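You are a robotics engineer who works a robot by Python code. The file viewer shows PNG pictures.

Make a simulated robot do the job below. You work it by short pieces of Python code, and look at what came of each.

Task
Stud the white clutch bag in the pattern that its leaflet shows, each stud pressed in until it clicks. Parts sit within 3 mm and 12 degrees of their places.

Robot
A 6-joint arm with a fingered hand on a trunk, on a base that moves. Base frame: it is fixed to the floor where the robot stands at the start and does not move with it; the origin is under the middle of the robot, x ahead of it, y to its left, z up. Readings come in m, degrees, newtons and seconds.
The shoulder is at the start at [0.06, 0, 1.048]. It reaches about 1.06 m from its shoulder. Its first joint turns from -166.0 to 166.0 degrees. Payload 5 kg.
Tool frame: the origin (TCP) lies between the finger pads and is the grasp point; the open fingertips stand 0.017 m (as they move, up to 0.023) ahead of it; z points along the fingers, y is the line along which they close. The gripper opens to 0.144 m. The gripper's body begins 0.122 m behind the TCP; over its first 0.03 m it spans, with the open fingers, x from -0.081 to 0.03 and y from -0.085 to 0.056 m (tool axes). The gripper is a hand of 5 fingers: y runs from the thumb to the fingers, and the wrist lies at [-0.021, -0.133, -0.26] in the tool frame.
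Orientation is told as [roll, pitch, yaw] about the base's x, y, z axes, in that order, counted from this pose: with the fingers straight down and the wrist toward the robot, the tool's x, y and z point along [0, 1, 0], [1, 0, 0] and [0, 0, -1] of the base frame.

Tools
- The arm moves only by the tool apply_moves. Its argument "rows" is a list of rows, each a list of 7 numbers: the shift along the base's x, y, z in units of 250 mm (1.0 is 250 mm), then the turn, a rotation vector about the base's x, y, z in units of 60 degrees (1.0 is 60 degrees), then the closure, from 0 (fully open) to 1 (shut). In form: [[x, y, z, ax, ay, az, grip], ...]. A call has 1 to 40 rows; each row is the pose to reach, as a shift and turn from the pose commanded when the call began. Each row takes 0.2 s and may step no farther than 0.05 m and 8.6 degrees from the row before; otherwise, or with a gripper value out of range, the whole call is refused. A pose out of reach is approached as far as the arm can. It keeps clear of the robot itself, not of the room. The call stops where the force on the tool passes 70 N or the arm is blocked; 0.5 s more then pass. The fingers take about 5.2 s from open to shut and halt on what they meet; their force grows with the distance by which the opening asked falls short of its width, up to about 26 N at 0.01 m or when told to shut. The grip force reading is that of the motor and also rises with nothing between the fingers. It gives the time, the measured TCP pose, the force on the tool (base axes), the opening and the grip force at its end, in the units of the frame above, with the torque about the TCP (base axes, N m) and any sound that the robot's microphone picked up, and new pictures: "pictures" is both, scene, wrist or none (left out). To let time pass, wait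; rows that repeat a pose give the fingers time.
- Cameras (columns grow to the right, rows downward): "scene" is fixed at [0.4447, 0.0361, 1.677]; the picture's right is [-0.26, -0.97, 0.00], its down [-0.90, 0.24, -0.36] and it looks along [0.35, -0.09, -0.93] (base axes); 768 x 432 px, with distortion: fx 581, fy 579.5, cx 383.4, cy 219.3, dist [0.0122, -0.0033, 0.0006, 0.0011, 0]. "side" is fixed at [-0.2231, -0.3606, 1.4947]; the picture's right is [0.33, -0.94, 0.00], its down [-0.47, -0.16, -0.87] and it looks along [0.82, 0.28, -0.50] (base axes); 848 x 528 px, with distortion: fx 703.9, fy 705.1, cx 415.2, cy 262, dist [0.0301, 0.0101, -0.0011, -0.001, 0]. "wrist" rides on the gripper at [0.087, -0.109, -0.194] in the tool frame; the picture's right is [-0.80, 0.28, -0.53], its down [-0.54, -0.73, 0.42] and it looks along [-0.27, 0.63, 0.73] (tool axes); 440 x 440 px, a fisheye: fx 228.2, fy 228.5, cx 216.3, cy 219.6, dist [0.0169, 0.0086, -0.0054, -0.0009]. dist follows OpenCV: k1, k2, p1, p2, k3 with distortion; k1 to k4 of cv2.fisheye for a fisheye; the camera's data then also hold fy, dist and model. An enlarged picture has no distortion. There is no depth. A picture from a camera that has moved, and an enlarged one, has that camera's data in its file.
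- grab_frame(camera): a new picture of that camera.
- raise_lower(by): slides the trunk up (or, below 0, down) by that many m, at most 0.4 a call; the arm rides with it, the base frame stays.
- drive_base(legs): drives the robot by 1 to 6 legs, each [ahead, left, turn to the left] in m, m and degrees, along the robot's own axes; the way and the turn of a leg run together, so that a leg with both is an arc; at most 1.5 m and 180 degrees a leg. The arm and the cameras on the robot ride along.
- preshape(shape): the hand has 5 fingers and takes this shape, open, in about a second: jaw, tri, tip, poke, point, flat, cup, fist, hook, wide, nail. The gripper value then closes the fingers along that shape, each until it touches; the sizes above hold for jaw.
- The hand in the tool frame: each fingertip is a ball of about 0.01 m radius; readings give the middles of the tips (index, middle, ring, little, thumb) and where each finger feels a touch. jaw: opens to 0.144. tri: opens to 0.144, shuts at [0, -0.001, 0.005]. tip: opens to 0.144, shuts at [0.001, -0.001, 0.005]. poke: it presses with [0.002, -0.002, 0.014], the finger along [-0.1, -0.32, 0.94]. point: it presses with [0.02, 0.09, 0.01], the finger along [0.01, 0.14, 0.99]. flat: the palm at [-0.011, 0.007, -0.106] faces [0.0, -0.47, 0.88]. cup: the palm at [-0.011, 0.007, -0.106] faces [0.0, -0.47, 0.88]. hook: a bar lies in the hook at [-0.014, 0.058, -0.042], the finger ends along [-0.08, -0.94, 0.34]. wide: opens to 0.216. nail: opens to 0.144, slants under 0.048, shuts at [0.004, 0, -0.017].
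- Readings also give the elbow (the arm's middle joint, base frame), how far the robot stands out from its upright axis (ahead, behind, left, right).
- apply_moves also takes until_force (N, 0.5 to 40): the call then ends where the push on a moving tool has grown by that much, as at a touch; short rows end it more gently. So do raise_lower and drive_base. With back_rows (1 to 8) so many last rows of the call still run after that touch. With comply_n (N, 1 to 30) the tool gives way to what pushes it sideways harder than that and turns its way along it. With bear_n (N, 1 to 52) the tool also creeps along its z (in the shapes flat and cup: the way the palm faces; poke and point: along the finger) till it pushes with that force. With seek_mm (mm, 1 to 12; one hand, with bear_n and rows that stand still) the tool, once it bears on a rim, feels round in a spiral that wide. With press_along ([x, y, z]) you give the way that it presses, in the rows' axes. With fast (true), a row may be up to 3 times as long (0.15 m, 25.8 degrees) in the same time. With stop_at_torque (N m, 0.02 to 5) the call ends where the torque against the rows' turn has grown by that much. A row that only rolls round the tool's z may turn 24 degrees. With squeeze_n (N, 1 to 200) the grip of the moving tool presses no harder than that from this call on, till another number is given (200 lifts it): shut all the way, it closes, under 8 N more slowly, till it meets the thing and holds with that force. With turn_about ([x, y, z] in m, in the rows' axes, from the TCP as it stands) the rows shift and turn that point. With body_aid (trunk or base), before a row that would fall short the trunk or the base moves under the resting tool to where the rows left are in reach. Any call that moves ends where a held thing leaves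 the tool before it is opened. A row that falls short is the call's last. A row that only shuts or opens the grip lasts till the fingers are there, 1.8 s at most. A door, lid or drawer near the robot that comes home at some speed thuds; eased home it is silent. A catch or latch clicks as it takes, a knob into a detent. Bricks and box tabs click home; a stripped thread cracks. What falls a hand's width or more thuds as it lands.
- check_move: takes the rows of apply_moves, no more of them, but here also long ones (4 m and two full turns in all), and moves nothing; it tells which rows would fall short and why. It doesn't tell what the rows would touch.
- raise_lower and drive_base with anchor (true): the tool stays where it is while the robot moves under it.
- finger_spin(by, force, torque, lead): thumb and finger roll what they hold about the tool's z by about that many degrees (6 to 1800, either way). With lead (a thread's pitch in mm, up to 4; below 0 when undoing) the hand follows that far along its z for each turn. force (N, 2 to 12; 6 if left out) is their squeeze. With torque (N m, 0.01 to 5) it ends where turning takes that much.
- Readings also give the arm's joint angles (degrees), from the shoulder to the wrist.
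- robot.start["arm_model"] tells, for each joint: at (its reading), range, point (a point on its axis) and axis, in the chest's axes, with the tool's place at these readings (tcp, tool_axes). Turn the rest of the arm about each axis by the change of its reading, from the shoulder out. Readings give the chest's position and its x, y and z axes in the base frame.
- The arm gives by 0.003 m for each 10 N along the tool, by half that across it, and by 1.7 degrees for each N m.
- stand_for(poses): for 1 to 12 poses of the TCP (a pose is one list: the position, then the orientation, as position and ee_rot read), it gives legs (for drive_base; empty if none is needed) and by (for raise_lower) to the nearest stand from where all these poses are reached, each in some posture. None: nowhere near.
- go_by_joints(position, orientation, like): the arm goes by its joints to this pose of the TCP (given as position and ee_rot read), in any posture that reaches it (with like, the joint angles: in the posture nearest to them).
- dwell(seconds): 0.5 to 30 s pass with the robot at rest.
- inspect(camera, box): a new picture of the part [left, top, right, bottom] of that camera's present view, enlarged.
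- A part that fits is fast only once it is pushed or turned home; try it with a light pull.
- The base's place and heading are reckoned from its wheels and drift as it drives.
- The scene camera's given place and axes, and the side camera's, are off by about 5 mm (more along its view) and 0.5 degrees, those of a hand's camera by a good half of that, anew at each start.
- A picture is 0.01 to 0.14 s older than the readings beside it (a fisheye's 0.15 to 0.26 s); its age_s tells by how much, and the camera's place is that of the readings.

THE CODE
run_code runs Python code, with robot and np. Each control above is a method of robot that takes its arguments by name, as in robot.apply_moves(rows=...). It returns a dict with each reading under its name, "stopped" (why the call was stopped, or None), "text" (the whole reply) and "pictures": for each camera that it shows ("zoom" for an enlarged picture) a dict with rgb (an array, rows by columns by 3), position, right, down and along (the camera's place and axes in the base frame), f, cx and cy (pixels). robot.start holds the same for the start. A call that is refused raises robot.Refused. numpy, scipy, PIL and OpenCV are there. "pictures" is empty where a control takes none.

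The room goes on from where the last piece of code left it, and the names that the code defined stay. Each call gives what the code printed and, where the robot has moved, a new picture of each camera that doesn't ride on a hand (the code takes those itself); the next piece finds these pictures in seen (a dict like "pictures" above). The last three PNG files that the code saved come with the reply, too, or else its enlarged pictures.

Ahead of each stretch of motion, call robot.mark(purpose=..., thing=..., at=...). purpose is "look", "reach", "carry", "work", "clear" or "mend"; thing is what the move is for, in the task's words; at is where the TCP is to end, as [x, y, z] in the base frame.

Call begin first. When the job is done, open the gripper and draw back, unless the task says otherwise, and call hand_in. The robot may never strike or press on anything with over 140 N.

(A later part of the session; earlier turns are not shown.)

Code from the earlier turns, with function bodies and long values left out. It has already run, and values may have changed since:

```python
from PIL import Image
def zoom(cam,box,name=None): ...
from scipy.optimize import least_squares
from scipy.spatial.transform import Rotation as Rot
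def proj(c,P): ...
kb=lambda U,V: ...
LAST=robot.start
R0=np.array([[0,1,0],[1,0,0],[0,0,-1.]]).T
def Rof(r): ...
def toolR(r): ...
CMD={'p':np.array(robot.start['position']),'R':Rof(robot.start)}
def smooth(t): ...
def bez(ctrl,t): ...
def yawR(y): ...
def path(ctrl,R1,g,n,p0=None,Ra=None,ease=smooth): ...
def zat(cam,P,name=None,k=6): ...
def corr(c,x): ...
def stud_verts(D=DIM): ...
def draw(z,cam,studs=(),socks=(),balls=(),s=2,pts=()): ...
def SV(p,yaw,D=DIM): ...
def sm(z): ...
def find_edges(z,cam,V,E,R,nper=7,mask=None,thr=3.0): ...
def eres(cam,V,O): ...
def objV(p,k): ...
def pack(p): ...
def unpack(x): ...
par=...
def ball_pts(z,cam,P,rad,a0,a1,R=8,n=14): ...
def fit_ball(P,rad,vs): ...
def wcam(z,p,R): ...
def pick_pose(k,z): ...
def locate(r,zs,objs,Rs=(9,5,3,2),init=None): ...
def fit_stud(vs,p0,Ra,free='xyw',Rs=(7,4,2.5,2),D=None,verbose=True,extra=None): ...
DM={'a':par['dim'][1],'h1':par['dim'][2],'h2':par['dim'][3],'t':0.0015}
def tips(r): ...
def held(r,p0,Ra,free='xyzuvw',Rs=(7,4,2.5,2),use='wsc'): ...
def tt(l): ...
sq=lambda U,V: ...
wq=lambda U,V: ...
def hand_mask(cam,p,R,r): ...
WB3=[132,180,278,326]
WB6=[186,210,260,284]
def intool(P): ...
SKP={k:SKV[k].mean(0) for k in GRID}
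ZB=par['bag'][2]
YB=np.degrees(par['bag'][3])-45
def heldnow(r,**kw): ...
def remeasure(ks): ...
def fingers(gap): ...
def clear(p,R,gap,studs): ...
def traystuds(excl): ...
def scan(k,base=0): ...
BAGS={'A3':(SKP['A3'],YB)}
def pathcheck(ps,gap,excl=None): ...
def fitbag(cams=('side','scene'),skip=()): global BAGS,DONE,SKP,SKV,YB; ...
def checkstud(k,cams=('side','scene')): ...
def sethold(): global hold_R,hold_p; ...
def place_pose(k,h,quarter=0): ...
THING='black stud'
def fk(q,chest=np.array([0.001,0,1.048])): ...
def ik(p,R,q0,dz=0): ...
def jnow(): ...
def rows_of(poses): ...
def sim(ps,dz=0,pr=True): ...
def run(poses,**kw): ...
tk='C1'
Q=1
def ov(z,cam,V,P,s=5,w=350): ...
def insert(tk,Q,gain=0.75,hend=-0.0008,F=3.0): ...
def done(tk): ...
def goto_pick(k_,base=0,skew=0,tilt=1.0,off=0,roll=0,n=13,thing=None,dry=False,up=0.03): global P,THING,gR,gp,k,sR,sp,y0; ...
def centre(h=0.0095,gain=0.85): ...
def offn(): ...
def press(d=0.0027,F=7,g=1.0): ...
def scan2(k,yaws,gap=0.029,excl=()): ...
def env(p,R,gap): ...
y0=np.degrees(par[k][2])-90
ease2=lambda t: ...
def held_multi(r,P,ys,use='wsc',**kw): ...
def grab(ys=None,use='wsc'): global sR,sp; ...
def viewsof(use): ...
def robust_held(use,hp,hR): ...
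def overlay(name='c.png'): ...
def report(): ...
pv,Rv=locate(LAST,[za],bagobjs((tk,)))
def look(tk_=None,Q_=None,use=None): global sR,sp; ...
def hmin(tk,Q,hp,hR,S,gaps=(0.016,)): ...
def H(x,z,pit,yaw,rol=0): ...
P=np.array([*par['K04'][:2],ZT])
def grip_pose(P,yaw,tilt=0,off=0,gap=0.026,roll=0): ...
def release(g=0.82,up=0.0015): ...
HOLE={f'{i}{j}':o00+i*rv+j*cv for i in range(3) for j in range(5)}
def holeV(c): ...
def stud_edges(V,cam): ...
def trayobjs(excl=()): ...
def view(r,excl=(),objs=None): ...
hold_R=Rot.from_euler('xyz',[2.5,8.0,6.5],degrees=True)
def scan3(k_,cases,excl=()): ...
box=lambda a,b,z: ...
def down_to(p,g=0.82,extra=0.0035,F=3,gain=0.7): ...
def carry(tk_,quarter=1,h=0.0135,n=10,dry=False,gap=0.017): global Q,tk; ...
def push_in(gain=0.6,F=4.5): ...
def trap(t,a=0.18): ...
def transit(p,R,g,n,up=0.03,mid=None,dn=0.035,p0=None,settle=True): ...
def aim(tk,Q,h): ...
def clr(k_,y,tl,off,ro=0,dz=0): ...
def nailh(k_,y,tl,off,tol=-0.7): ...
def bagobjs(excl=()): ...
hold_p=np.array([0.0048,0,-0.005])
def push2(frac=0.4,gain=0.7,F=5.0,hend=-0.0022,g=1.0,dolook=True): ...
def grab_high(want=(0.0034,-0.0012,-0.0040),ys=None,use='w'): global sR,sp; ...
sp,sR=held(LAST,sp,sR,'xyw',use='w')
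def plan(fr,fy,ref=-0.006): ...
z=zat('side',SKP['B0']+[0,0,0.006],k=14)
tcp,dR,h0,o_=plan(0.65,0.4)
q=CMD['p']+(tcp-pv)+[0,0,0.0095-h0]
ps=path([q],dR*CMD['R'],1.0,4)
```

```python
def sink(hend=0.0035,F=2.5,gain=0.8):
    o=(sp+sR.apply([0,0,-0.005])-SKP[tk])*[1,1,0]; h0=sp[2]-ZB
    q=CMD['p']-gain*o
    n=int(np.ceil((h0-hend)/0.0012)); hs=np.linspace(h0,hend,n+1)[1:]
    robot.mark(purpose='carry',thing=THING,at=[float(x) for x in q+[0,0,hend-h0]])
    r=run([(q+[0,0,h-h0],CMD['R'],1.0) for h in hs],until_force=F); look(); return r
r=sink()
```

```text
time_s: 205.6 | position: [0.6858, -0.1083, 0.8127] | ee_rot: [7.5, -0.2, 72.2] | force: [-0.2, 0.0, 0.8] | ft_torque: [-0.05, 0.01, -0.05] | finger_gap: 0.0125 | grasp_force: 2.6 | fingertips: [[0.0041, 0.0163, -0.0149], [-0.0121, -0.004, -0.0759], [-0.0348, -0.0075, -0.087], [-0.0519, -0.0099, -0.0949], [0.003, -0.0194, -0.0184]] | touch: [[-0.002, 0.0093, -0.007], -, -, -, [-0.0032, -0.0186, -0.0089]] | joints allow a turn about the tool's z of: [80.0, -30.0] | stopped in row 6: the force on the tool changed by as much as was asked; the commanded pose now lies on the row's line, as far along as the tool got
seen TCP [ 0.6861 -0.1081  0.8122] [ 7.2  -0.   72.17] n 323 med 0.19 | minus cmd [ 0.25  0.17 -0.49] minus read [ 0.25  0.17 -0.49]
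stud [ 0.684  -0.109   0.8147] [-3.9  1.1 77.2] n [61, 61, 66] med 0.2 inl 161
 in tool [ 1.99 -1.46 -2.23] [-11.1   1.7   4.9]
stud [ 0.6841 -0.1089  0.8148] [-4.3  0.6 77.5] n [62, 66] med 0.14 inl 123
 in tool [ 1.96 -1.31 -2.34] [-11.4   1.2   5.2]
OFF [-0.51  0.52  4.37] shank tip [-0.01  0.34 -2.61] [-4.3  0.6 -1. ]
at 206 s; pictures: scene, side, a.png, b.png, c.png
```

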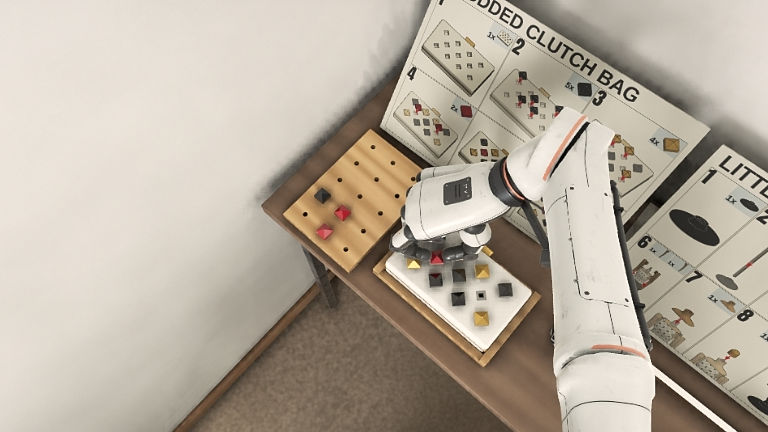

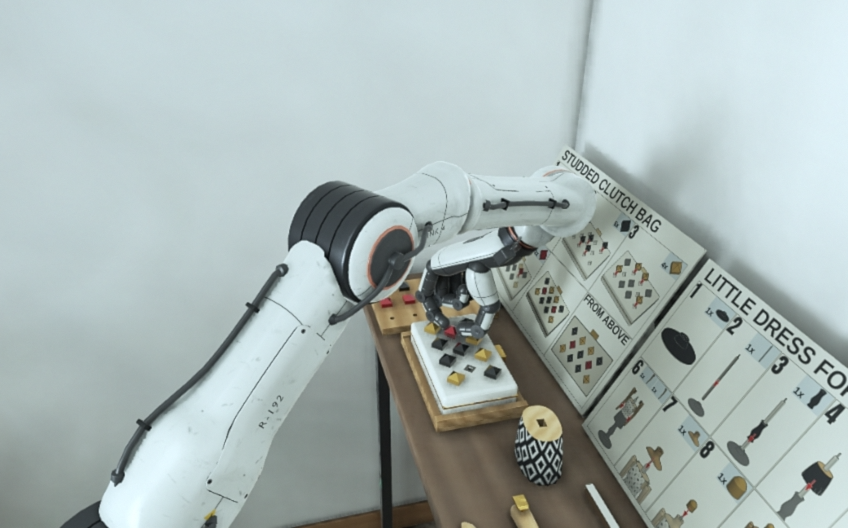

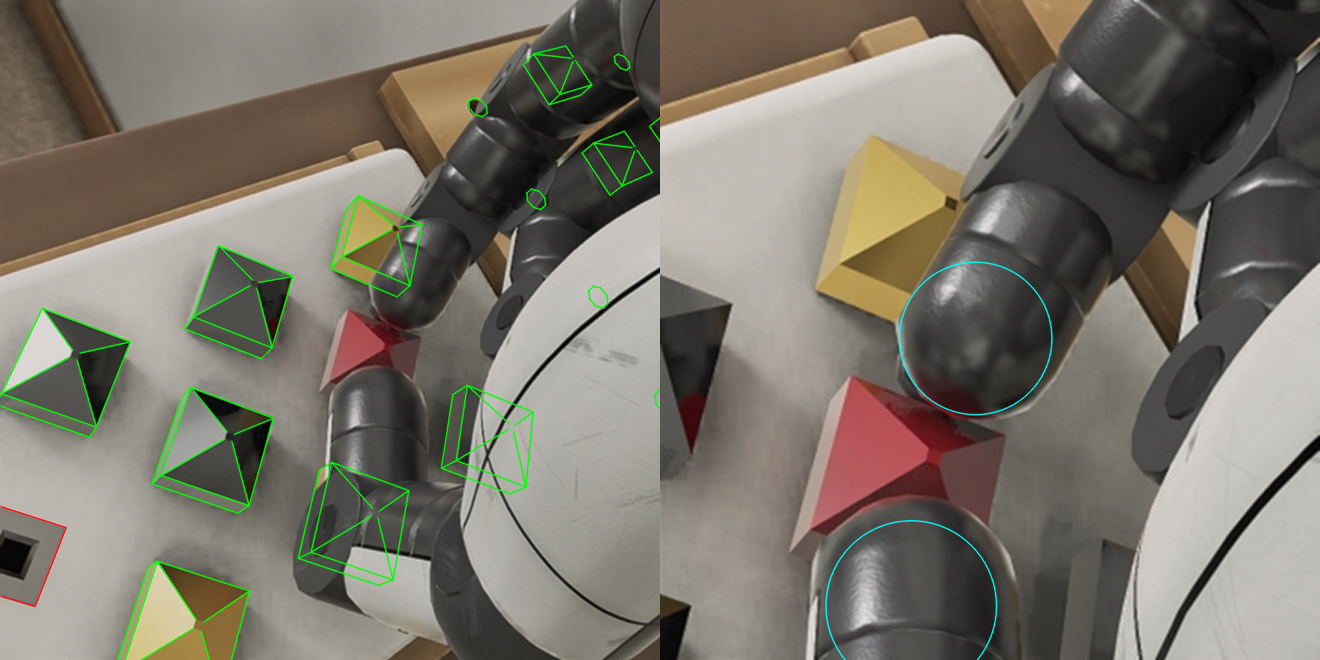

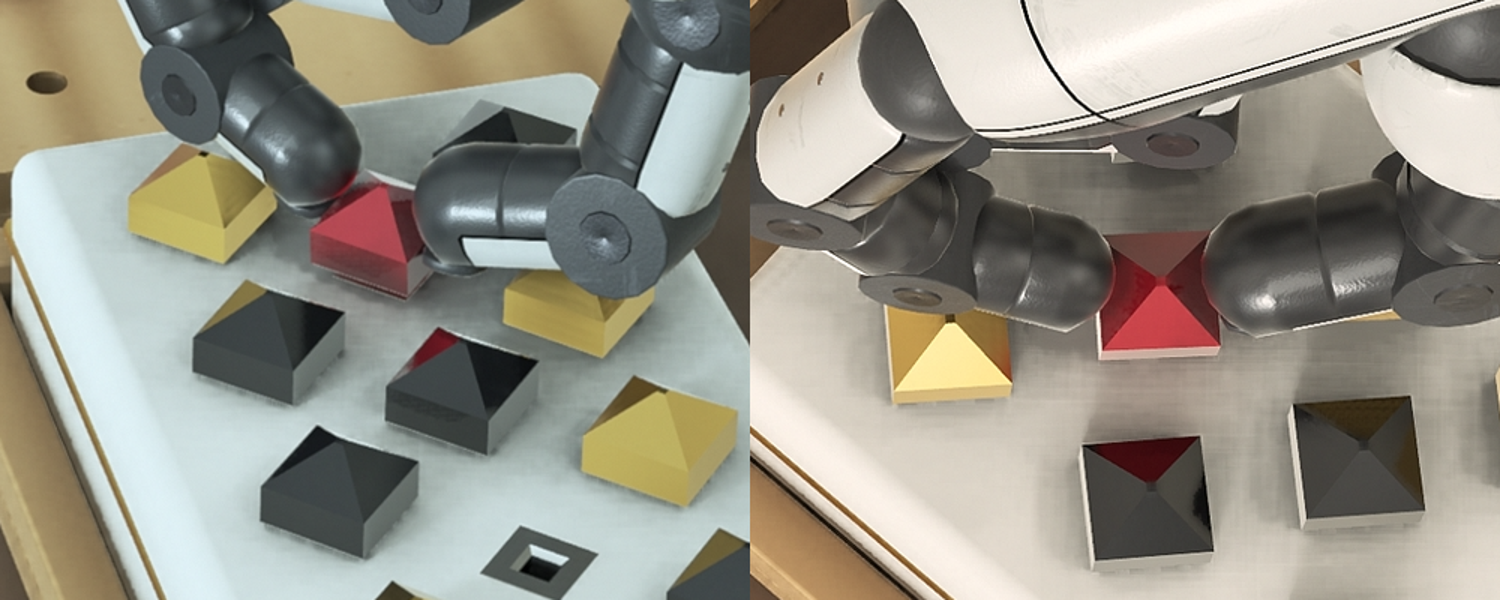

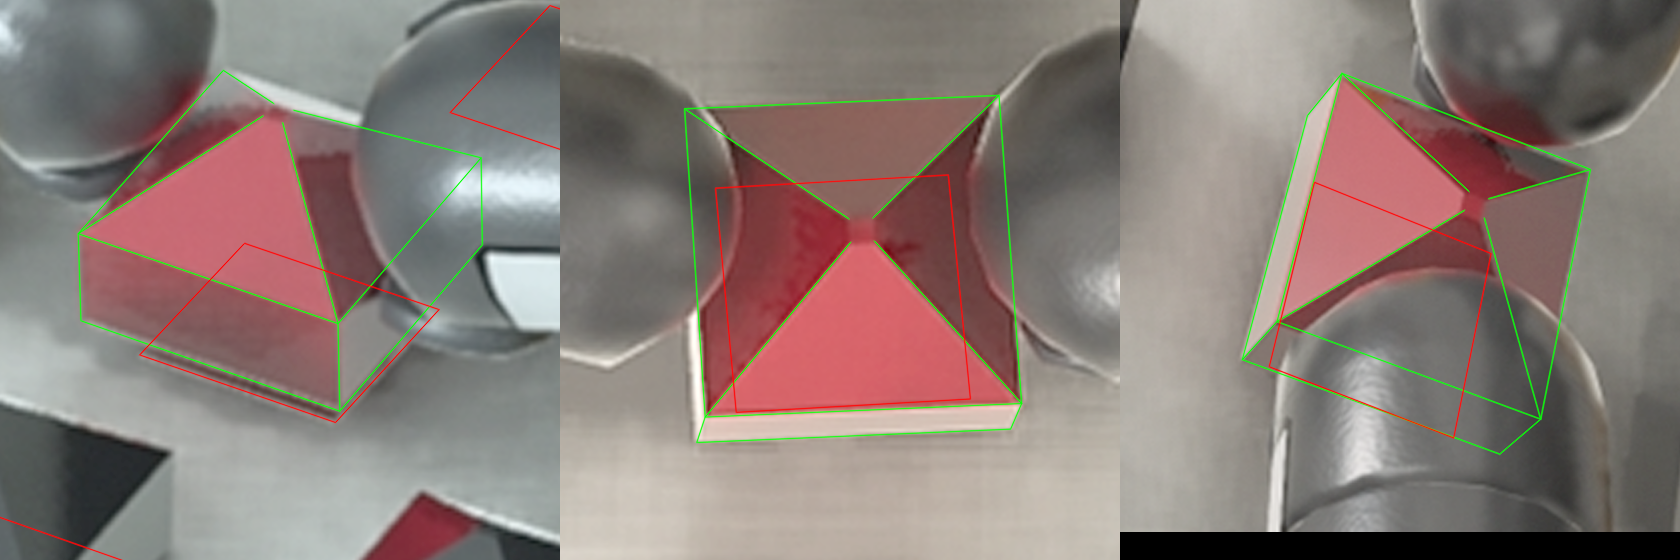

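```python
def top_pose(h,yaw):
    R=yawR(yaw); return SKP[tk]+[0,0,DM['h2']+h]-R.as_matrix()@R0@np.array([0.0033,-0.001,-0.0065]),R
def let_and_rise(hclear=0.006):
    global sp,sR
    yaw=CMD['R'].as_euler('xyz',degrees=True)[2]
    p,R=top_pose(hclear,yaw); q=p+(CMD['p']-pv)
    a=CMD['p'].copy(); Ra=CMD['R']; dv=(R*Ra.inv()).as_rotvec()
    robot.mark(purpose='clear',thing=THING,at=[float(x) for x in q])
    ps=[(a,Ra,0.865)]
    for fz,fr,g in ((0.12,0,0.865),(0.38,0.15,0.865),(0.7,0.5,0.865),(0.92,0.85,1.0),(1,1,1.0),(1,1,1.0)):
        ps.append((a+(q-a)*[fr,fr,fz],Rot.from_rotvec(dv*fr)*Ra,g))
    r=run(ps); see_set(); return r
def see_set():
    global sp,sR
    view(LAST,objs=bagobjs((tk,)))
    vs=viewsof('wsc')
    b=max((fit_stud(vs,SKP[tk]+[0,0,h],yawR(YB+90*Q),'xyzuvw',Rs=(6,3,2),verbose=False) for h in (0.0005,0.0015,0.003,0.0045)),key=lambda o:o[2])
    sp,sR=held(LAST,b[0],b[1],Rs=(3,2)); report(); overlay()
    print('apex in tool',(intool(sp+sR.apply([0,0,DM['h2']]))*1000).round(1))
r=let_and_rise()
```

```text
time_s: 208.1 | position: [0.6893, -0.1084, 0.825] | ee_rot: [-0.2, 0.0, 72.2] | force: [0.0, 0.8, 0.2] | ft_torque: [0.02, -0.01, -0.03] | finger_gap: 0.0002 | grasp_force: 1.6 | fingertips: [[0.0051, 0.008, -0.0148], [-0.0122, -0.0058, -0.0665], [-0.0346, -0.0098, -0.0788], [-0.0517, -0.0117, -0.0873], [0.0029, -0.0123, -0.018]] | joints allow a turn about the tool's z of: [70.0, -30.0]
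seen TCP [ 0.6885 -0.1092  0.8247] [-0.08  0.27 72.16] n 380 med 0.16 | minus cmd [ 0.69  0.43 -0.43] minus read [-0.82 -0.79 -0.26]
stud [ 0.6846 -0.1093  0.8122] [-0.1  0.5 80.9] n [56, 82, 39] med 0.27 inl 131
 in tool [ 3.71 -1.21 12.57] [-0.   0.2  8.8]
OFF [-0.02  0.12  1.77] shank tip [-0.02  0.06 -5.23] [-0.1  0.5  2.4]
apex in tool [ 3.7 -1.2 -2.2]
at 208 s; pictures: scene, side, a.png, b.png, c.png
```

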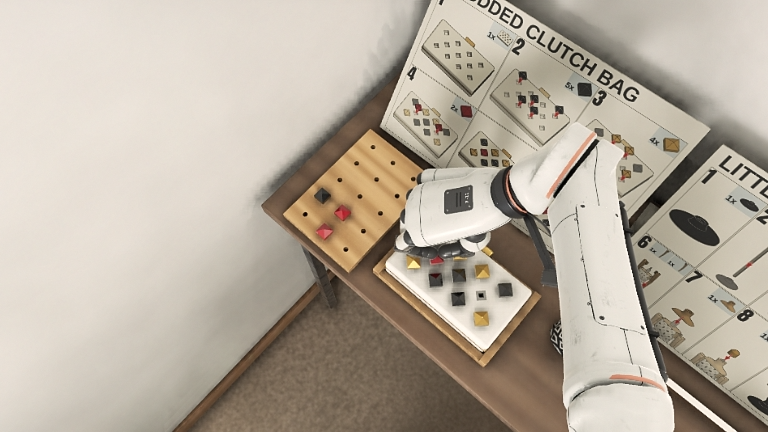

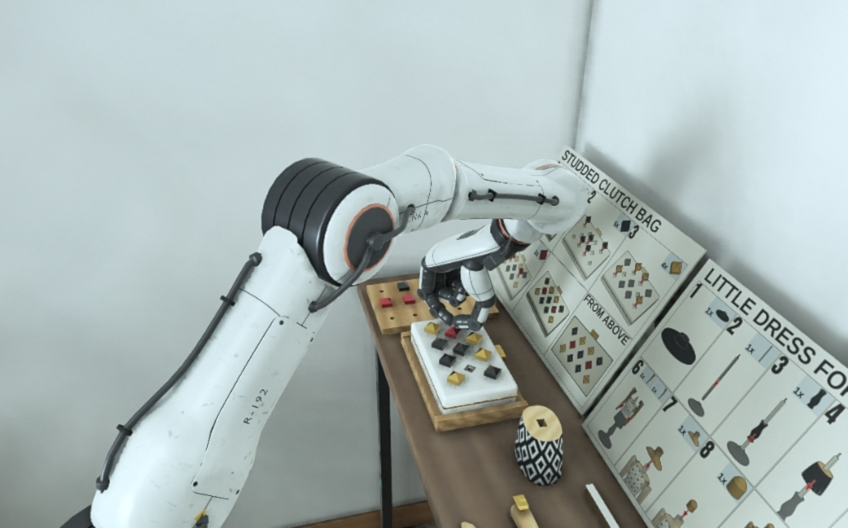

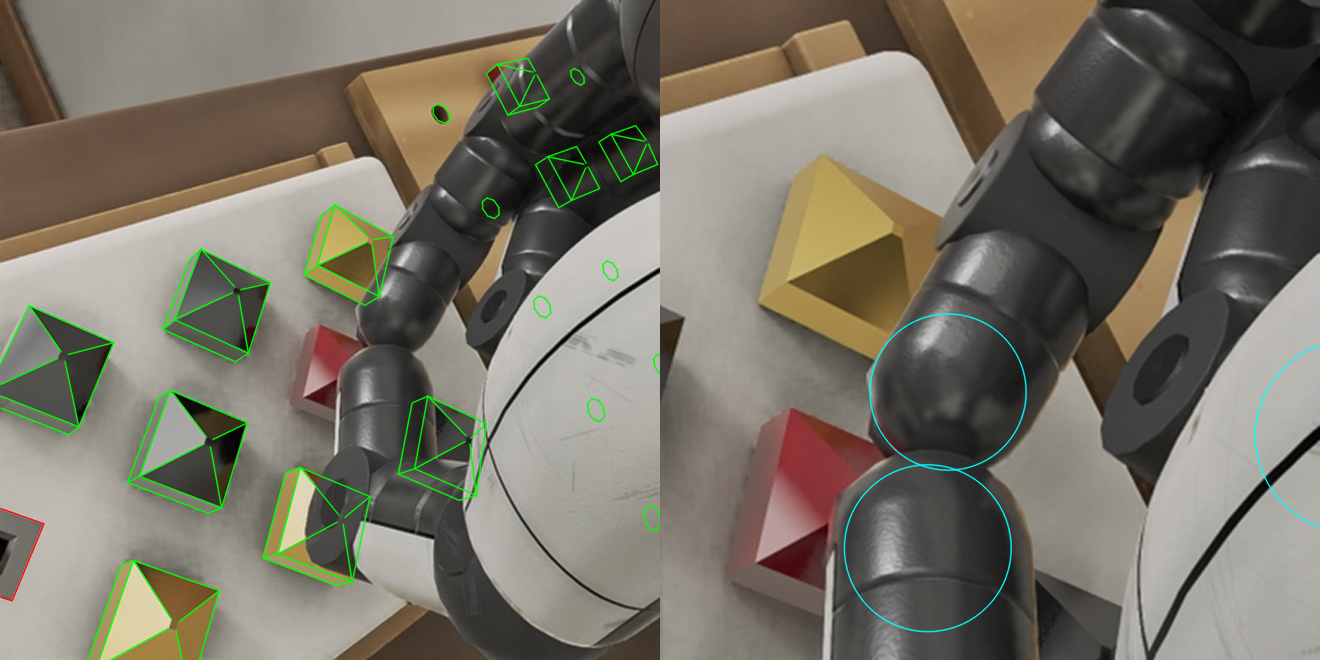

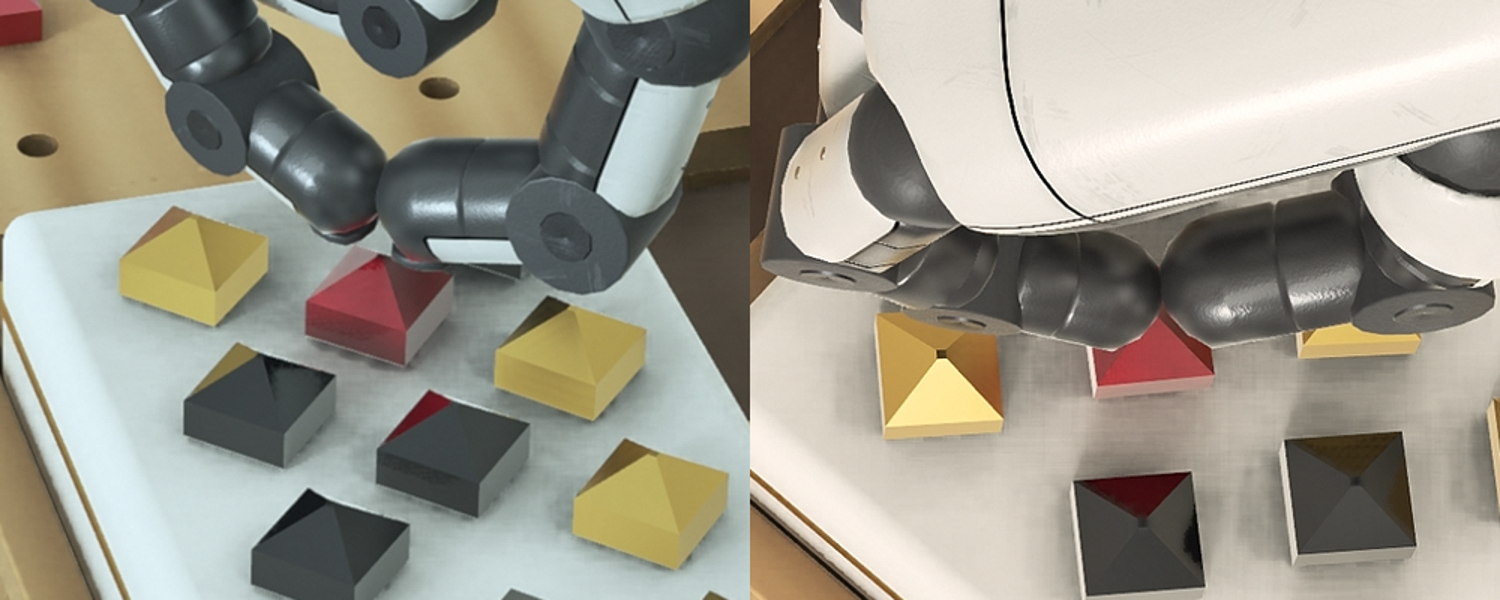

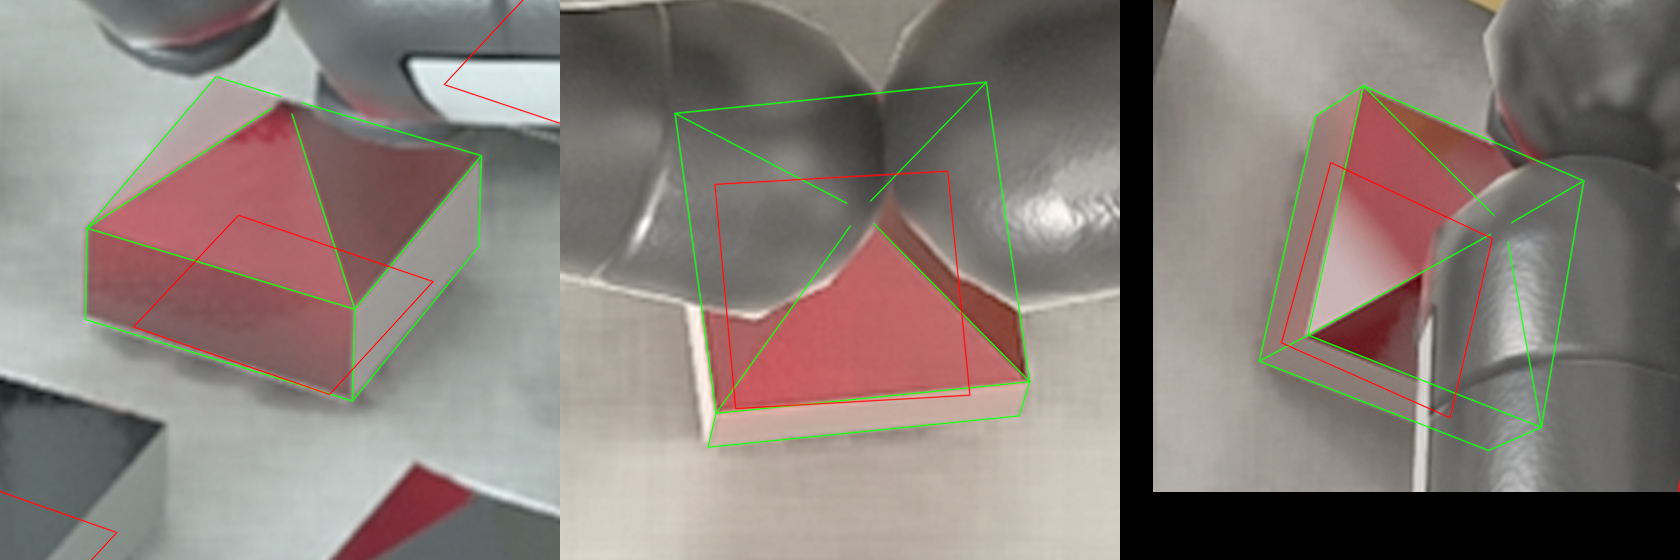

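```python
def press_top(F=6.0):
    ap=intool(sp+sR.apply([0,0,DM['h2']]))
    d=Rv.as_matrix()@R0@((ap-np.array([0.0035,-0.0017,0]))*[0.7,0.7,0])
    H=ap[2]+0.0086; tot=H+(sp[2]-ZB-0.0005)+0.003
    print('clear',{a:round(b*1000,1) for a,b in clear(pv+d-[0,0,tot-0.002],Rv,0.001,BAGS).items() if b<0.01},round(tot*1000,1))
    dz=[x for x in (H-0.004,H-0.0018) if x>0.001]+list(np.linspace(H-0.0003,tot,5))
    robot.mark(purpose='work',thing=THING,at=[float(x) for x in CMD['p']+d-[0,0,tot-0.002]])
    r=run([(CMD['p']+d-[0,0,z],CMD['R'],1.0) for z in dz],until_force=F); see_set(); return r
r=press_top()
```

```text
clear {'A1': np.float64(5.8), 'C0': np.float64(6.5)} 10.7
time_s: 209.8 | position: [0.6878, -0.107, 0.8174] | ee_rot: [-0.2, 0.0, 72.2] | force: [0.4, 3.0, 4.9] | ft_torque: [-0.02, 0.02, 0.0] | finger_gap: 0.0002 | grasp_force: 3.2 | fingertips: [[0.004, 0.0056, -0.0154], [-0.0117, -0.0054, -0.0749], [-0.0357, -0.009, -0.0857], [-0.0524, -0.0104, -0.0935], [0.003, -0.012, -0.0179]] | touch: [[0.003, -0.0002, -0.0105], -, -, -, -] | joints allow a turn about the tool's z of: [70.0, -30.0] | heard: snap
seen TCP [ 0.6883 -0.1085  0.817 ] [-0.1   0.21 72.2 ] n 367 med 0.17 | minus cmd [0.6  0.7  2.49] minus read [ 0.54 -1.5  -0.4 ]
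stud [ 0.6845 -0.1094  0.8111] [-0.5  0.2 80.7] n [38, 61, 27] med 0.28 inl 97
 in tool [ 3.38 -2.03  5.9 ] [-0.4 -0.   8.5]
OFF [-0.08 -0.04  0.7 ] shank tip [-0.02 -0.07 -6.3 ] [-0.5  0.2  2.2]
apex in tool [ 3.5 -2.  -8.9]
at 210 s; pictures: scene, side, a.png, b.png, c.png
```

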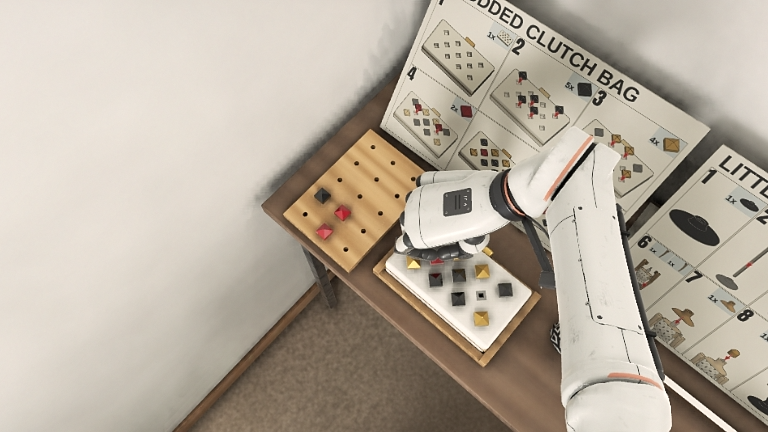

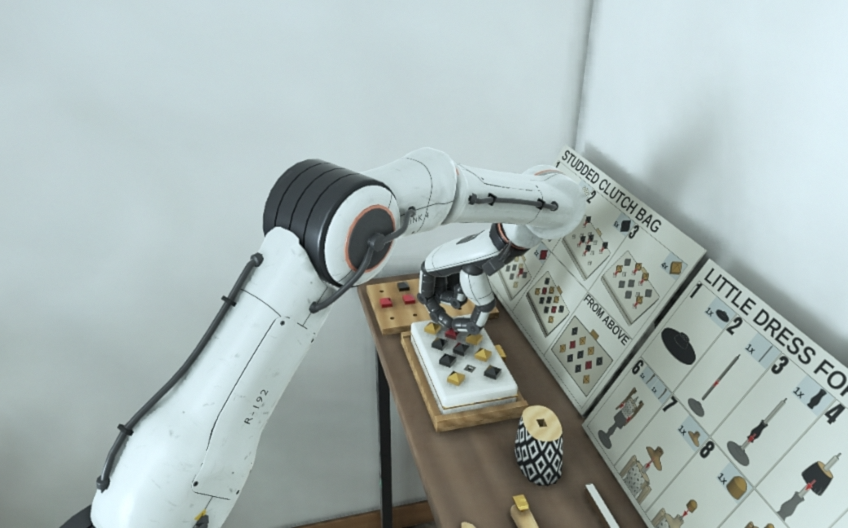

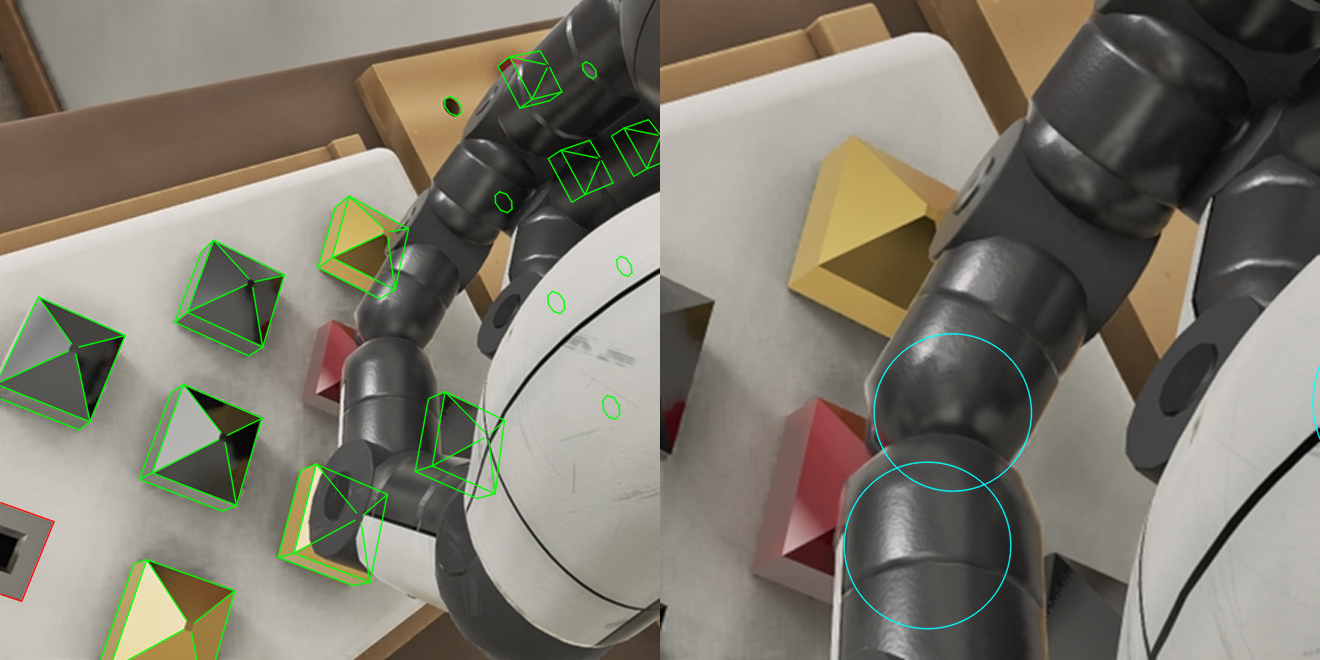

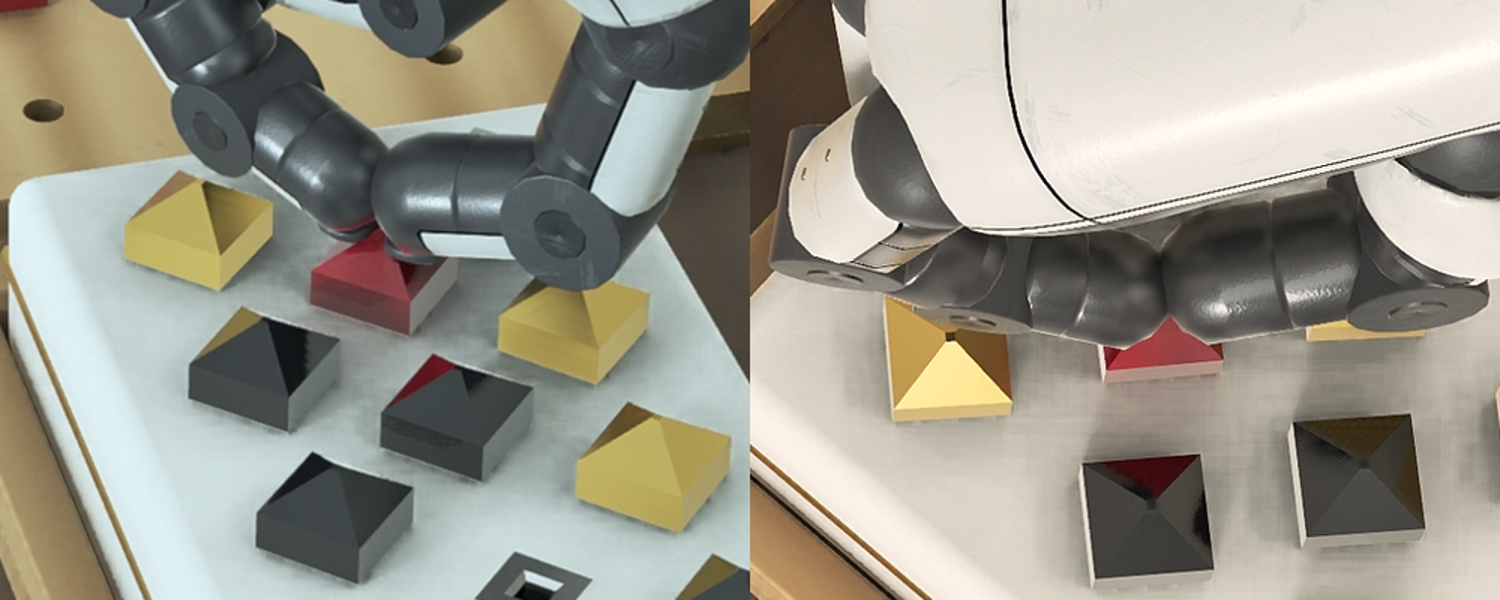

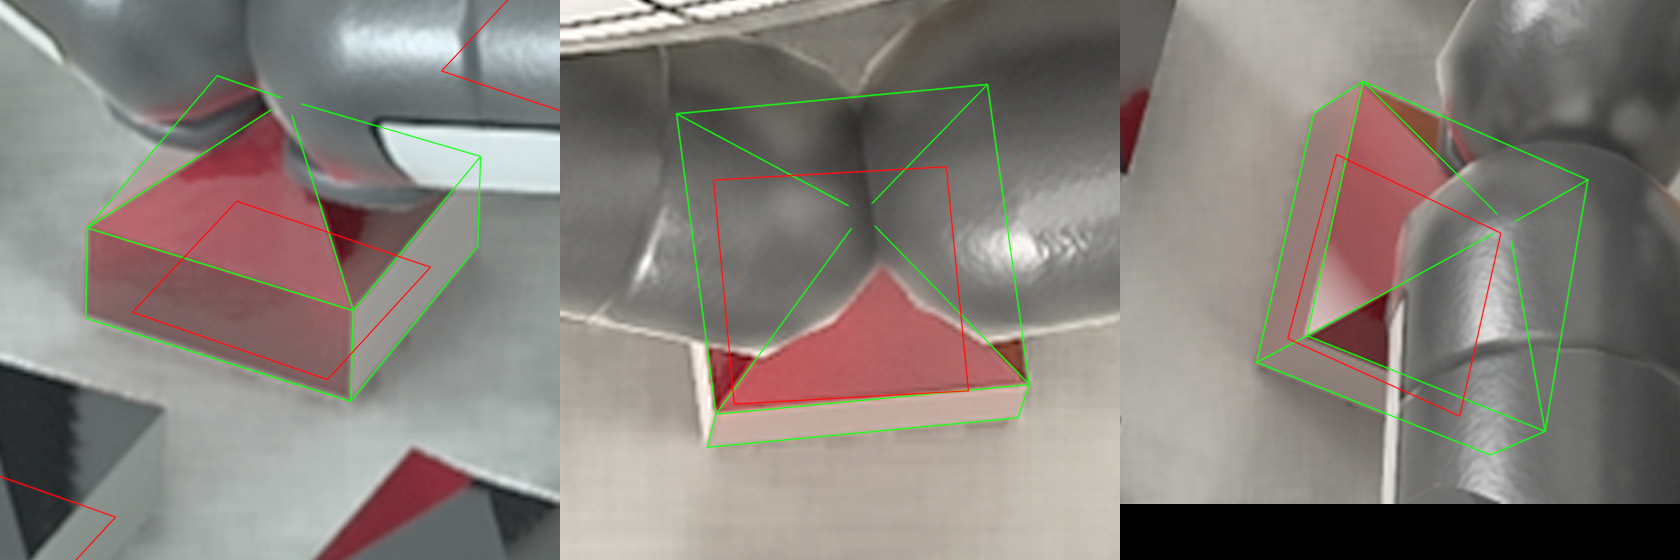

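```python
done('B0'); remeasure(['R10','R11'])
print('R10 off hole',((par['R10'][:2]-HOLE['10'][:2])*1000).round(1))
r=goto_pick('R10',base=0,skew=-12,tilt=0.5,off=-0.0005,n=12,thing='red stud',up=0.03)
fitbag(cams=('side',)); checkstud('B0',('side',))
```

```text
R10 [-0.  0.] 32.1 182
R11 [ 0. -0.] 33.5 171
R10 off hole [-1.3  1.1]
grip clearance {}
clear [2, 7, 15, 26, 36, 44, 49, 49, 37, 21, 11, 6, 5, 5] step 0.038
[   2.   32.   72.   12.   30. -133.    0.  244.] [ 22.  40.  87.  24.  90. -54.   0. 385.]
time_s: 212.6 | position: [0.7871, 0.0443, 0.7724] | ee_rot: [0.0, -0.5, 20.1] | force: [-0.2, -0.1, -0.9] | ft_torque: [-0.03, 0.0, 0.0] | finger_gap: 0.029 | grasp_force: 0.1 | fingertips: [[0.0034, 0.0257, -0.0161], [-0.0127, -0.0054, -0.0667], [-0.0349, -0.0107, -0.0791], [-0.0507, -0.0127, -0.0873], [0.0029, -0.0241, -0.0179]] | joints allow a turn about the tool's z of: [0.0, -70.0]
seen TCP [0.7856 0.0459 0.7738] [ 0.45 -0.43 19.78] n 100 med 0.21 | minus cmd [-0.55  0.94  1.25] minus read [-1.53  1.56  1.41]
stud [0.7843 0.0481 0.7745] [ 0.   0.  31.7] n [83, 0, 11] med 0.21 inl 80
 in tool [ 2.52 -0.47 -0.67] [-0.3  0.5 12. ]
want-seen [ 1.1 -0.6 -6.2]
bag moved [ 0.04 -0.08] -0.12 n 56 med 0.18
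B0 off mm [0.   0.   0.53] [0. 0. 1.] 73
at 213 s; pictures: scene, side, a.png, b.png
```

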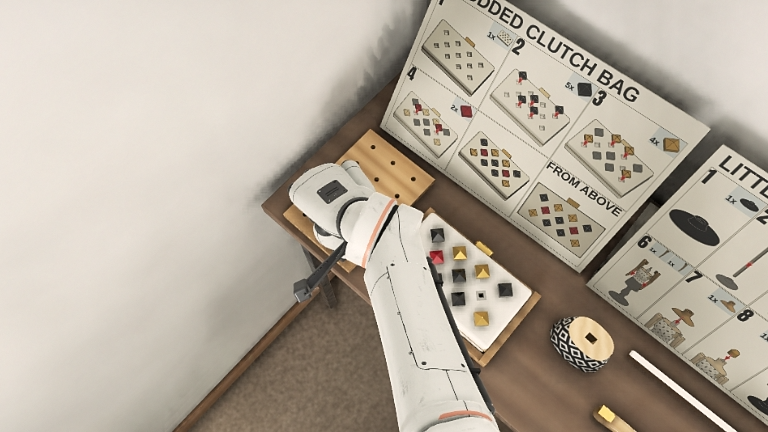

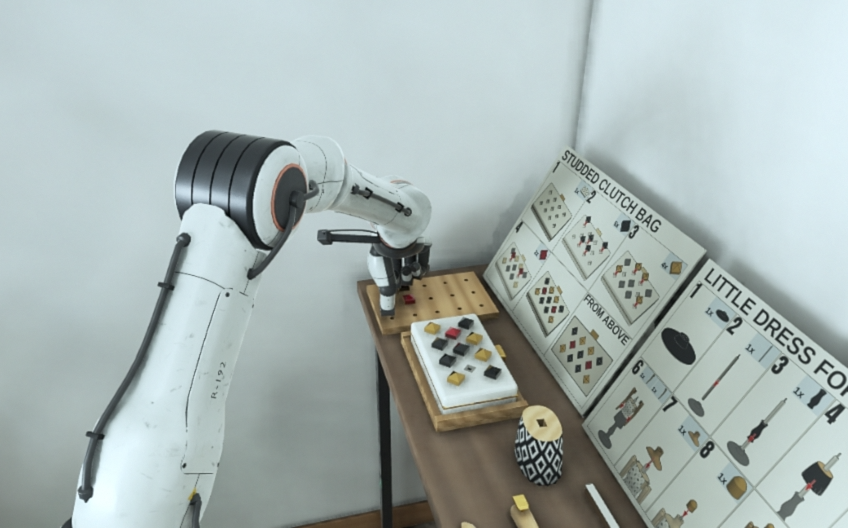

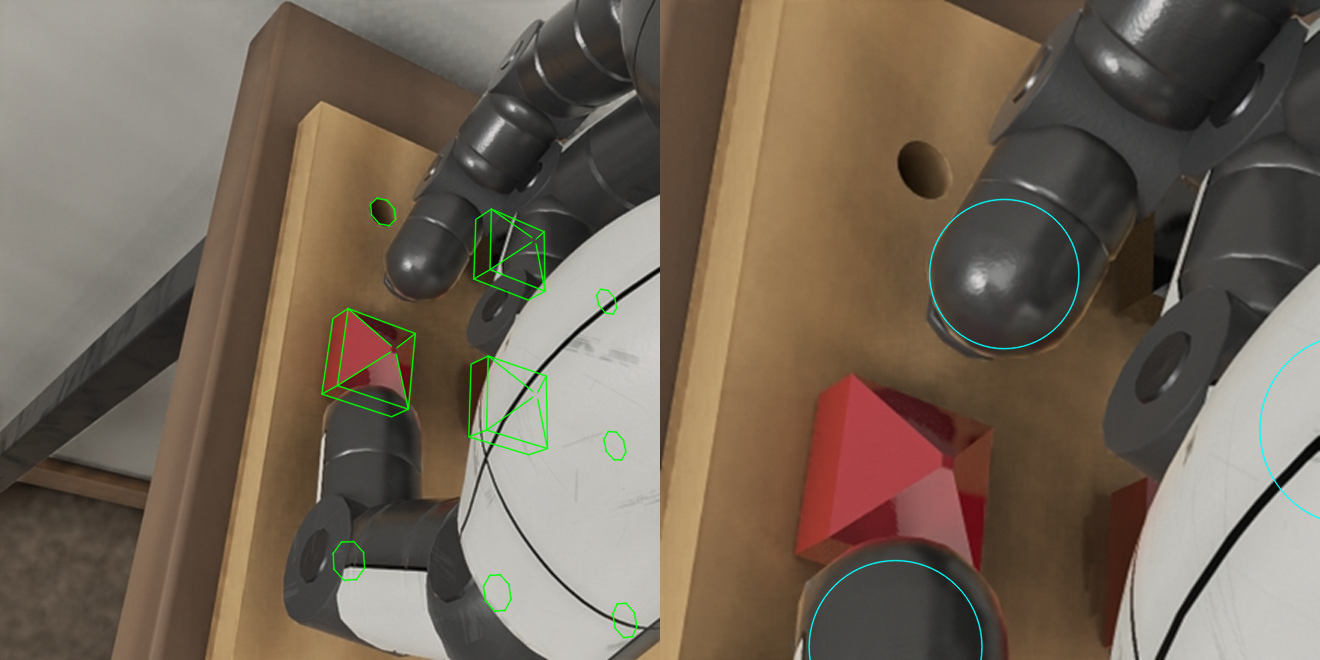

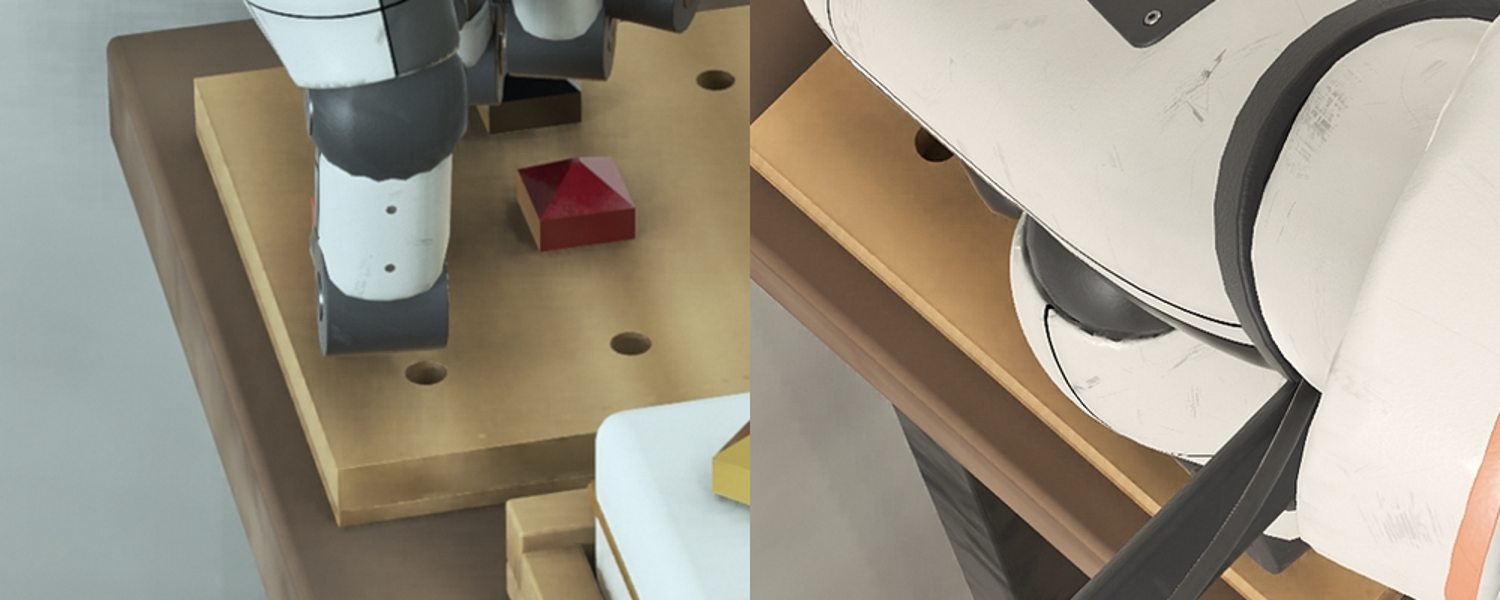

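```python
for i in range(3):
    za=zoom('wrist',WB3); zb=zoom('wrist',WB6)
    pv,Rv=locate(LAST,[za,zb],trayobjs(),init=(CMD['p'],Rof(LAST)))
    held(LAST,P,yawR(y0),'xyzw',Rs=(4,2.5,2),use='w')
sp,sR=held(LAST,P,yawR(y0),'xyw',use='w')
print(fk(jnow())[0])
```

```text
seen TCP [0.7853 0.046  0.7743] [ 0.51 -0.55 19.93] n 220 med 0.23 | minus cmd [-0.87  1.05  1.71] minus read [-1.84  1.67  1.87]
stud [0.7846 0.048  0.7741] [ 0.   0.  31.9] n [83] med 0.17 inl 80
 in tool [2.14 0.04 0.19] [-0.4  0.6 12. ]
seen TCP [0.7852 0.046  0.7743] [ 0.55 -0.54 19.92] n 221 med 0.24 | minus cmd [-0.88  1.06  1.72] minus read [-1.85  1.68  1.87]
stud [0.7846 0.048  0.7741] [ 0.   0.  31.9] n [83] med 0.18 inl 80
 in tool [2.12 0.06 0.23] [-0.4  0.6 12. ]
seen TCP [0.7853 0.046  0.7742] [ 0.66 -0.52 19.9 ] n 222 med 0.27 | minus cmd [-0.85  1.06  1.65] minus read [-1.82  1.68  1.81]
stud [0.7846 0.048  0.774 ] [ 0.   0.  31.9] n [83] med 0.19 inl 78
 in tool [2.12 0.05 0.2 ] [-0.5  0.6 12. ]
stud [0.7843 0.0481 0.7745] [ 0.   0.  31.9] n [83] med 0.2 inl 77
 in tool [ 2.32 -0.22 -0.26] [-0.5  0.6 12. ]
[0.78560411 0.04520603 0.87066699]
at 213 s; pictures: 655_zoom.png, 656_zoom.png, 657_zoom.png
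```

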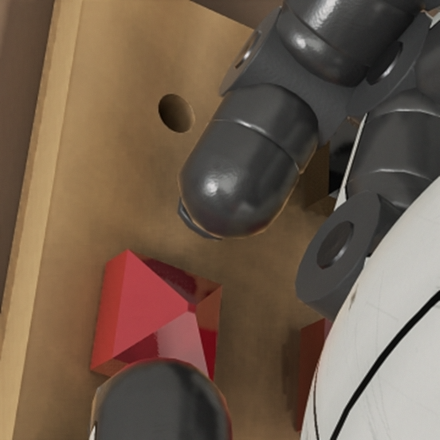

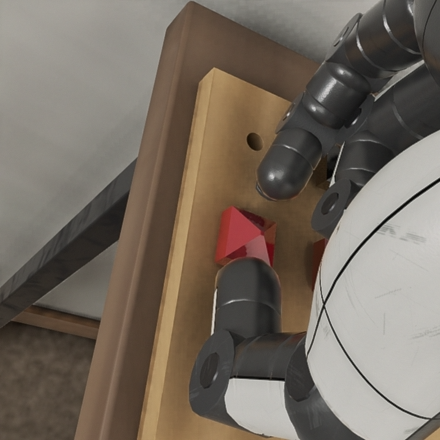

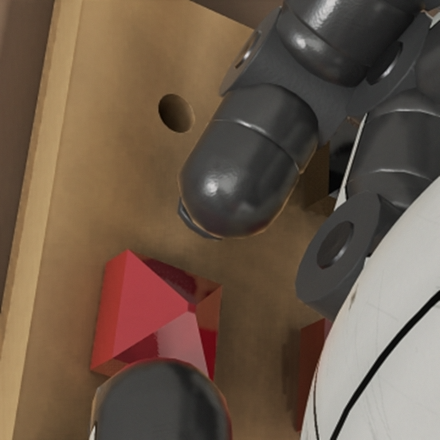

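```python
def sidecam(pc): return corr(zat('side',np.array(pc)-[0,0,0.01]),par['side'])
p1=np.array([0.7491,0.0192,0.7724]); R1_=Rot.from_euler('xyz',[0.2,-0.41,16.03],degrees=True); c1=sidecam(p1)
p2=np.array([0.7856,0.0459,0.7738]); R2_=Rot.from_euler('xyz',[0.3,-0.43,19.9],degrees=True); c2=sidecam(p2)
def screws(cam,guess):
    g=cam['rgb'].astype(float).mean(2); out=[]
    for u,v in guess:
        u=u/1.5+174; v=v/1.5+64; u0,v0=int(u)-9,int(v)-9
        pch=g[v0:v0+19,u0:u0+19]; w=np.clip(np.median(pch)-pch-25,0,None); yy,xx=np.mgrid[:19,:19]
        out.append([u0+(w*xx).sum()/w.sum(),v0+(w*yy).sum()/w.sum()])
    return np.array(out)
z2=zat('side',p2-[0,0,0.01]); s2=screws(z2,[(391,210),(390,268)]); print(s2,(s2-[174,64])*1.5)
for (u,v),uv2 in zip([(367,220),(367,279)],s2):
    uv1=np.array([u/1.5+174,v/1.5+64])
    x=least_squares(lambda x:proj(c1,p1+R1_.as_matrix()@R0@[x[0],-0.069,x[1]])[0]-uv1,[0,-0.04],x_scale=1e-3).x
    W=p2+R2_.as_matrix()@R0@[x[0],-0.069,x[1]]
    d=least_squares(lambda d:proj(c2,W+d[0]*np.array([-0.34,0.94,0])+[0,0,d[1]])[0]-uv2,[0,0],x_scale=1e-3).x
    print((x*1000).round(1),'needs shift left/up mm',(d*1000).round(2))
```

```text
[[434.35720511 203.58294596]
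 [433.50211745 242.3351214 ]] [[390.53580767 209.37441894]
 [389.25317617 267.5026821 ]]
[ -3.6 -55.5] needs shift left/up mm [-0.55  0.32]
[ -3.4 -42.1] needs shift left/up mm [-0.3   0.33]
at 213 s; pictures: 658_zoom.png, 659_zoom.png, 660_zoom.png
```

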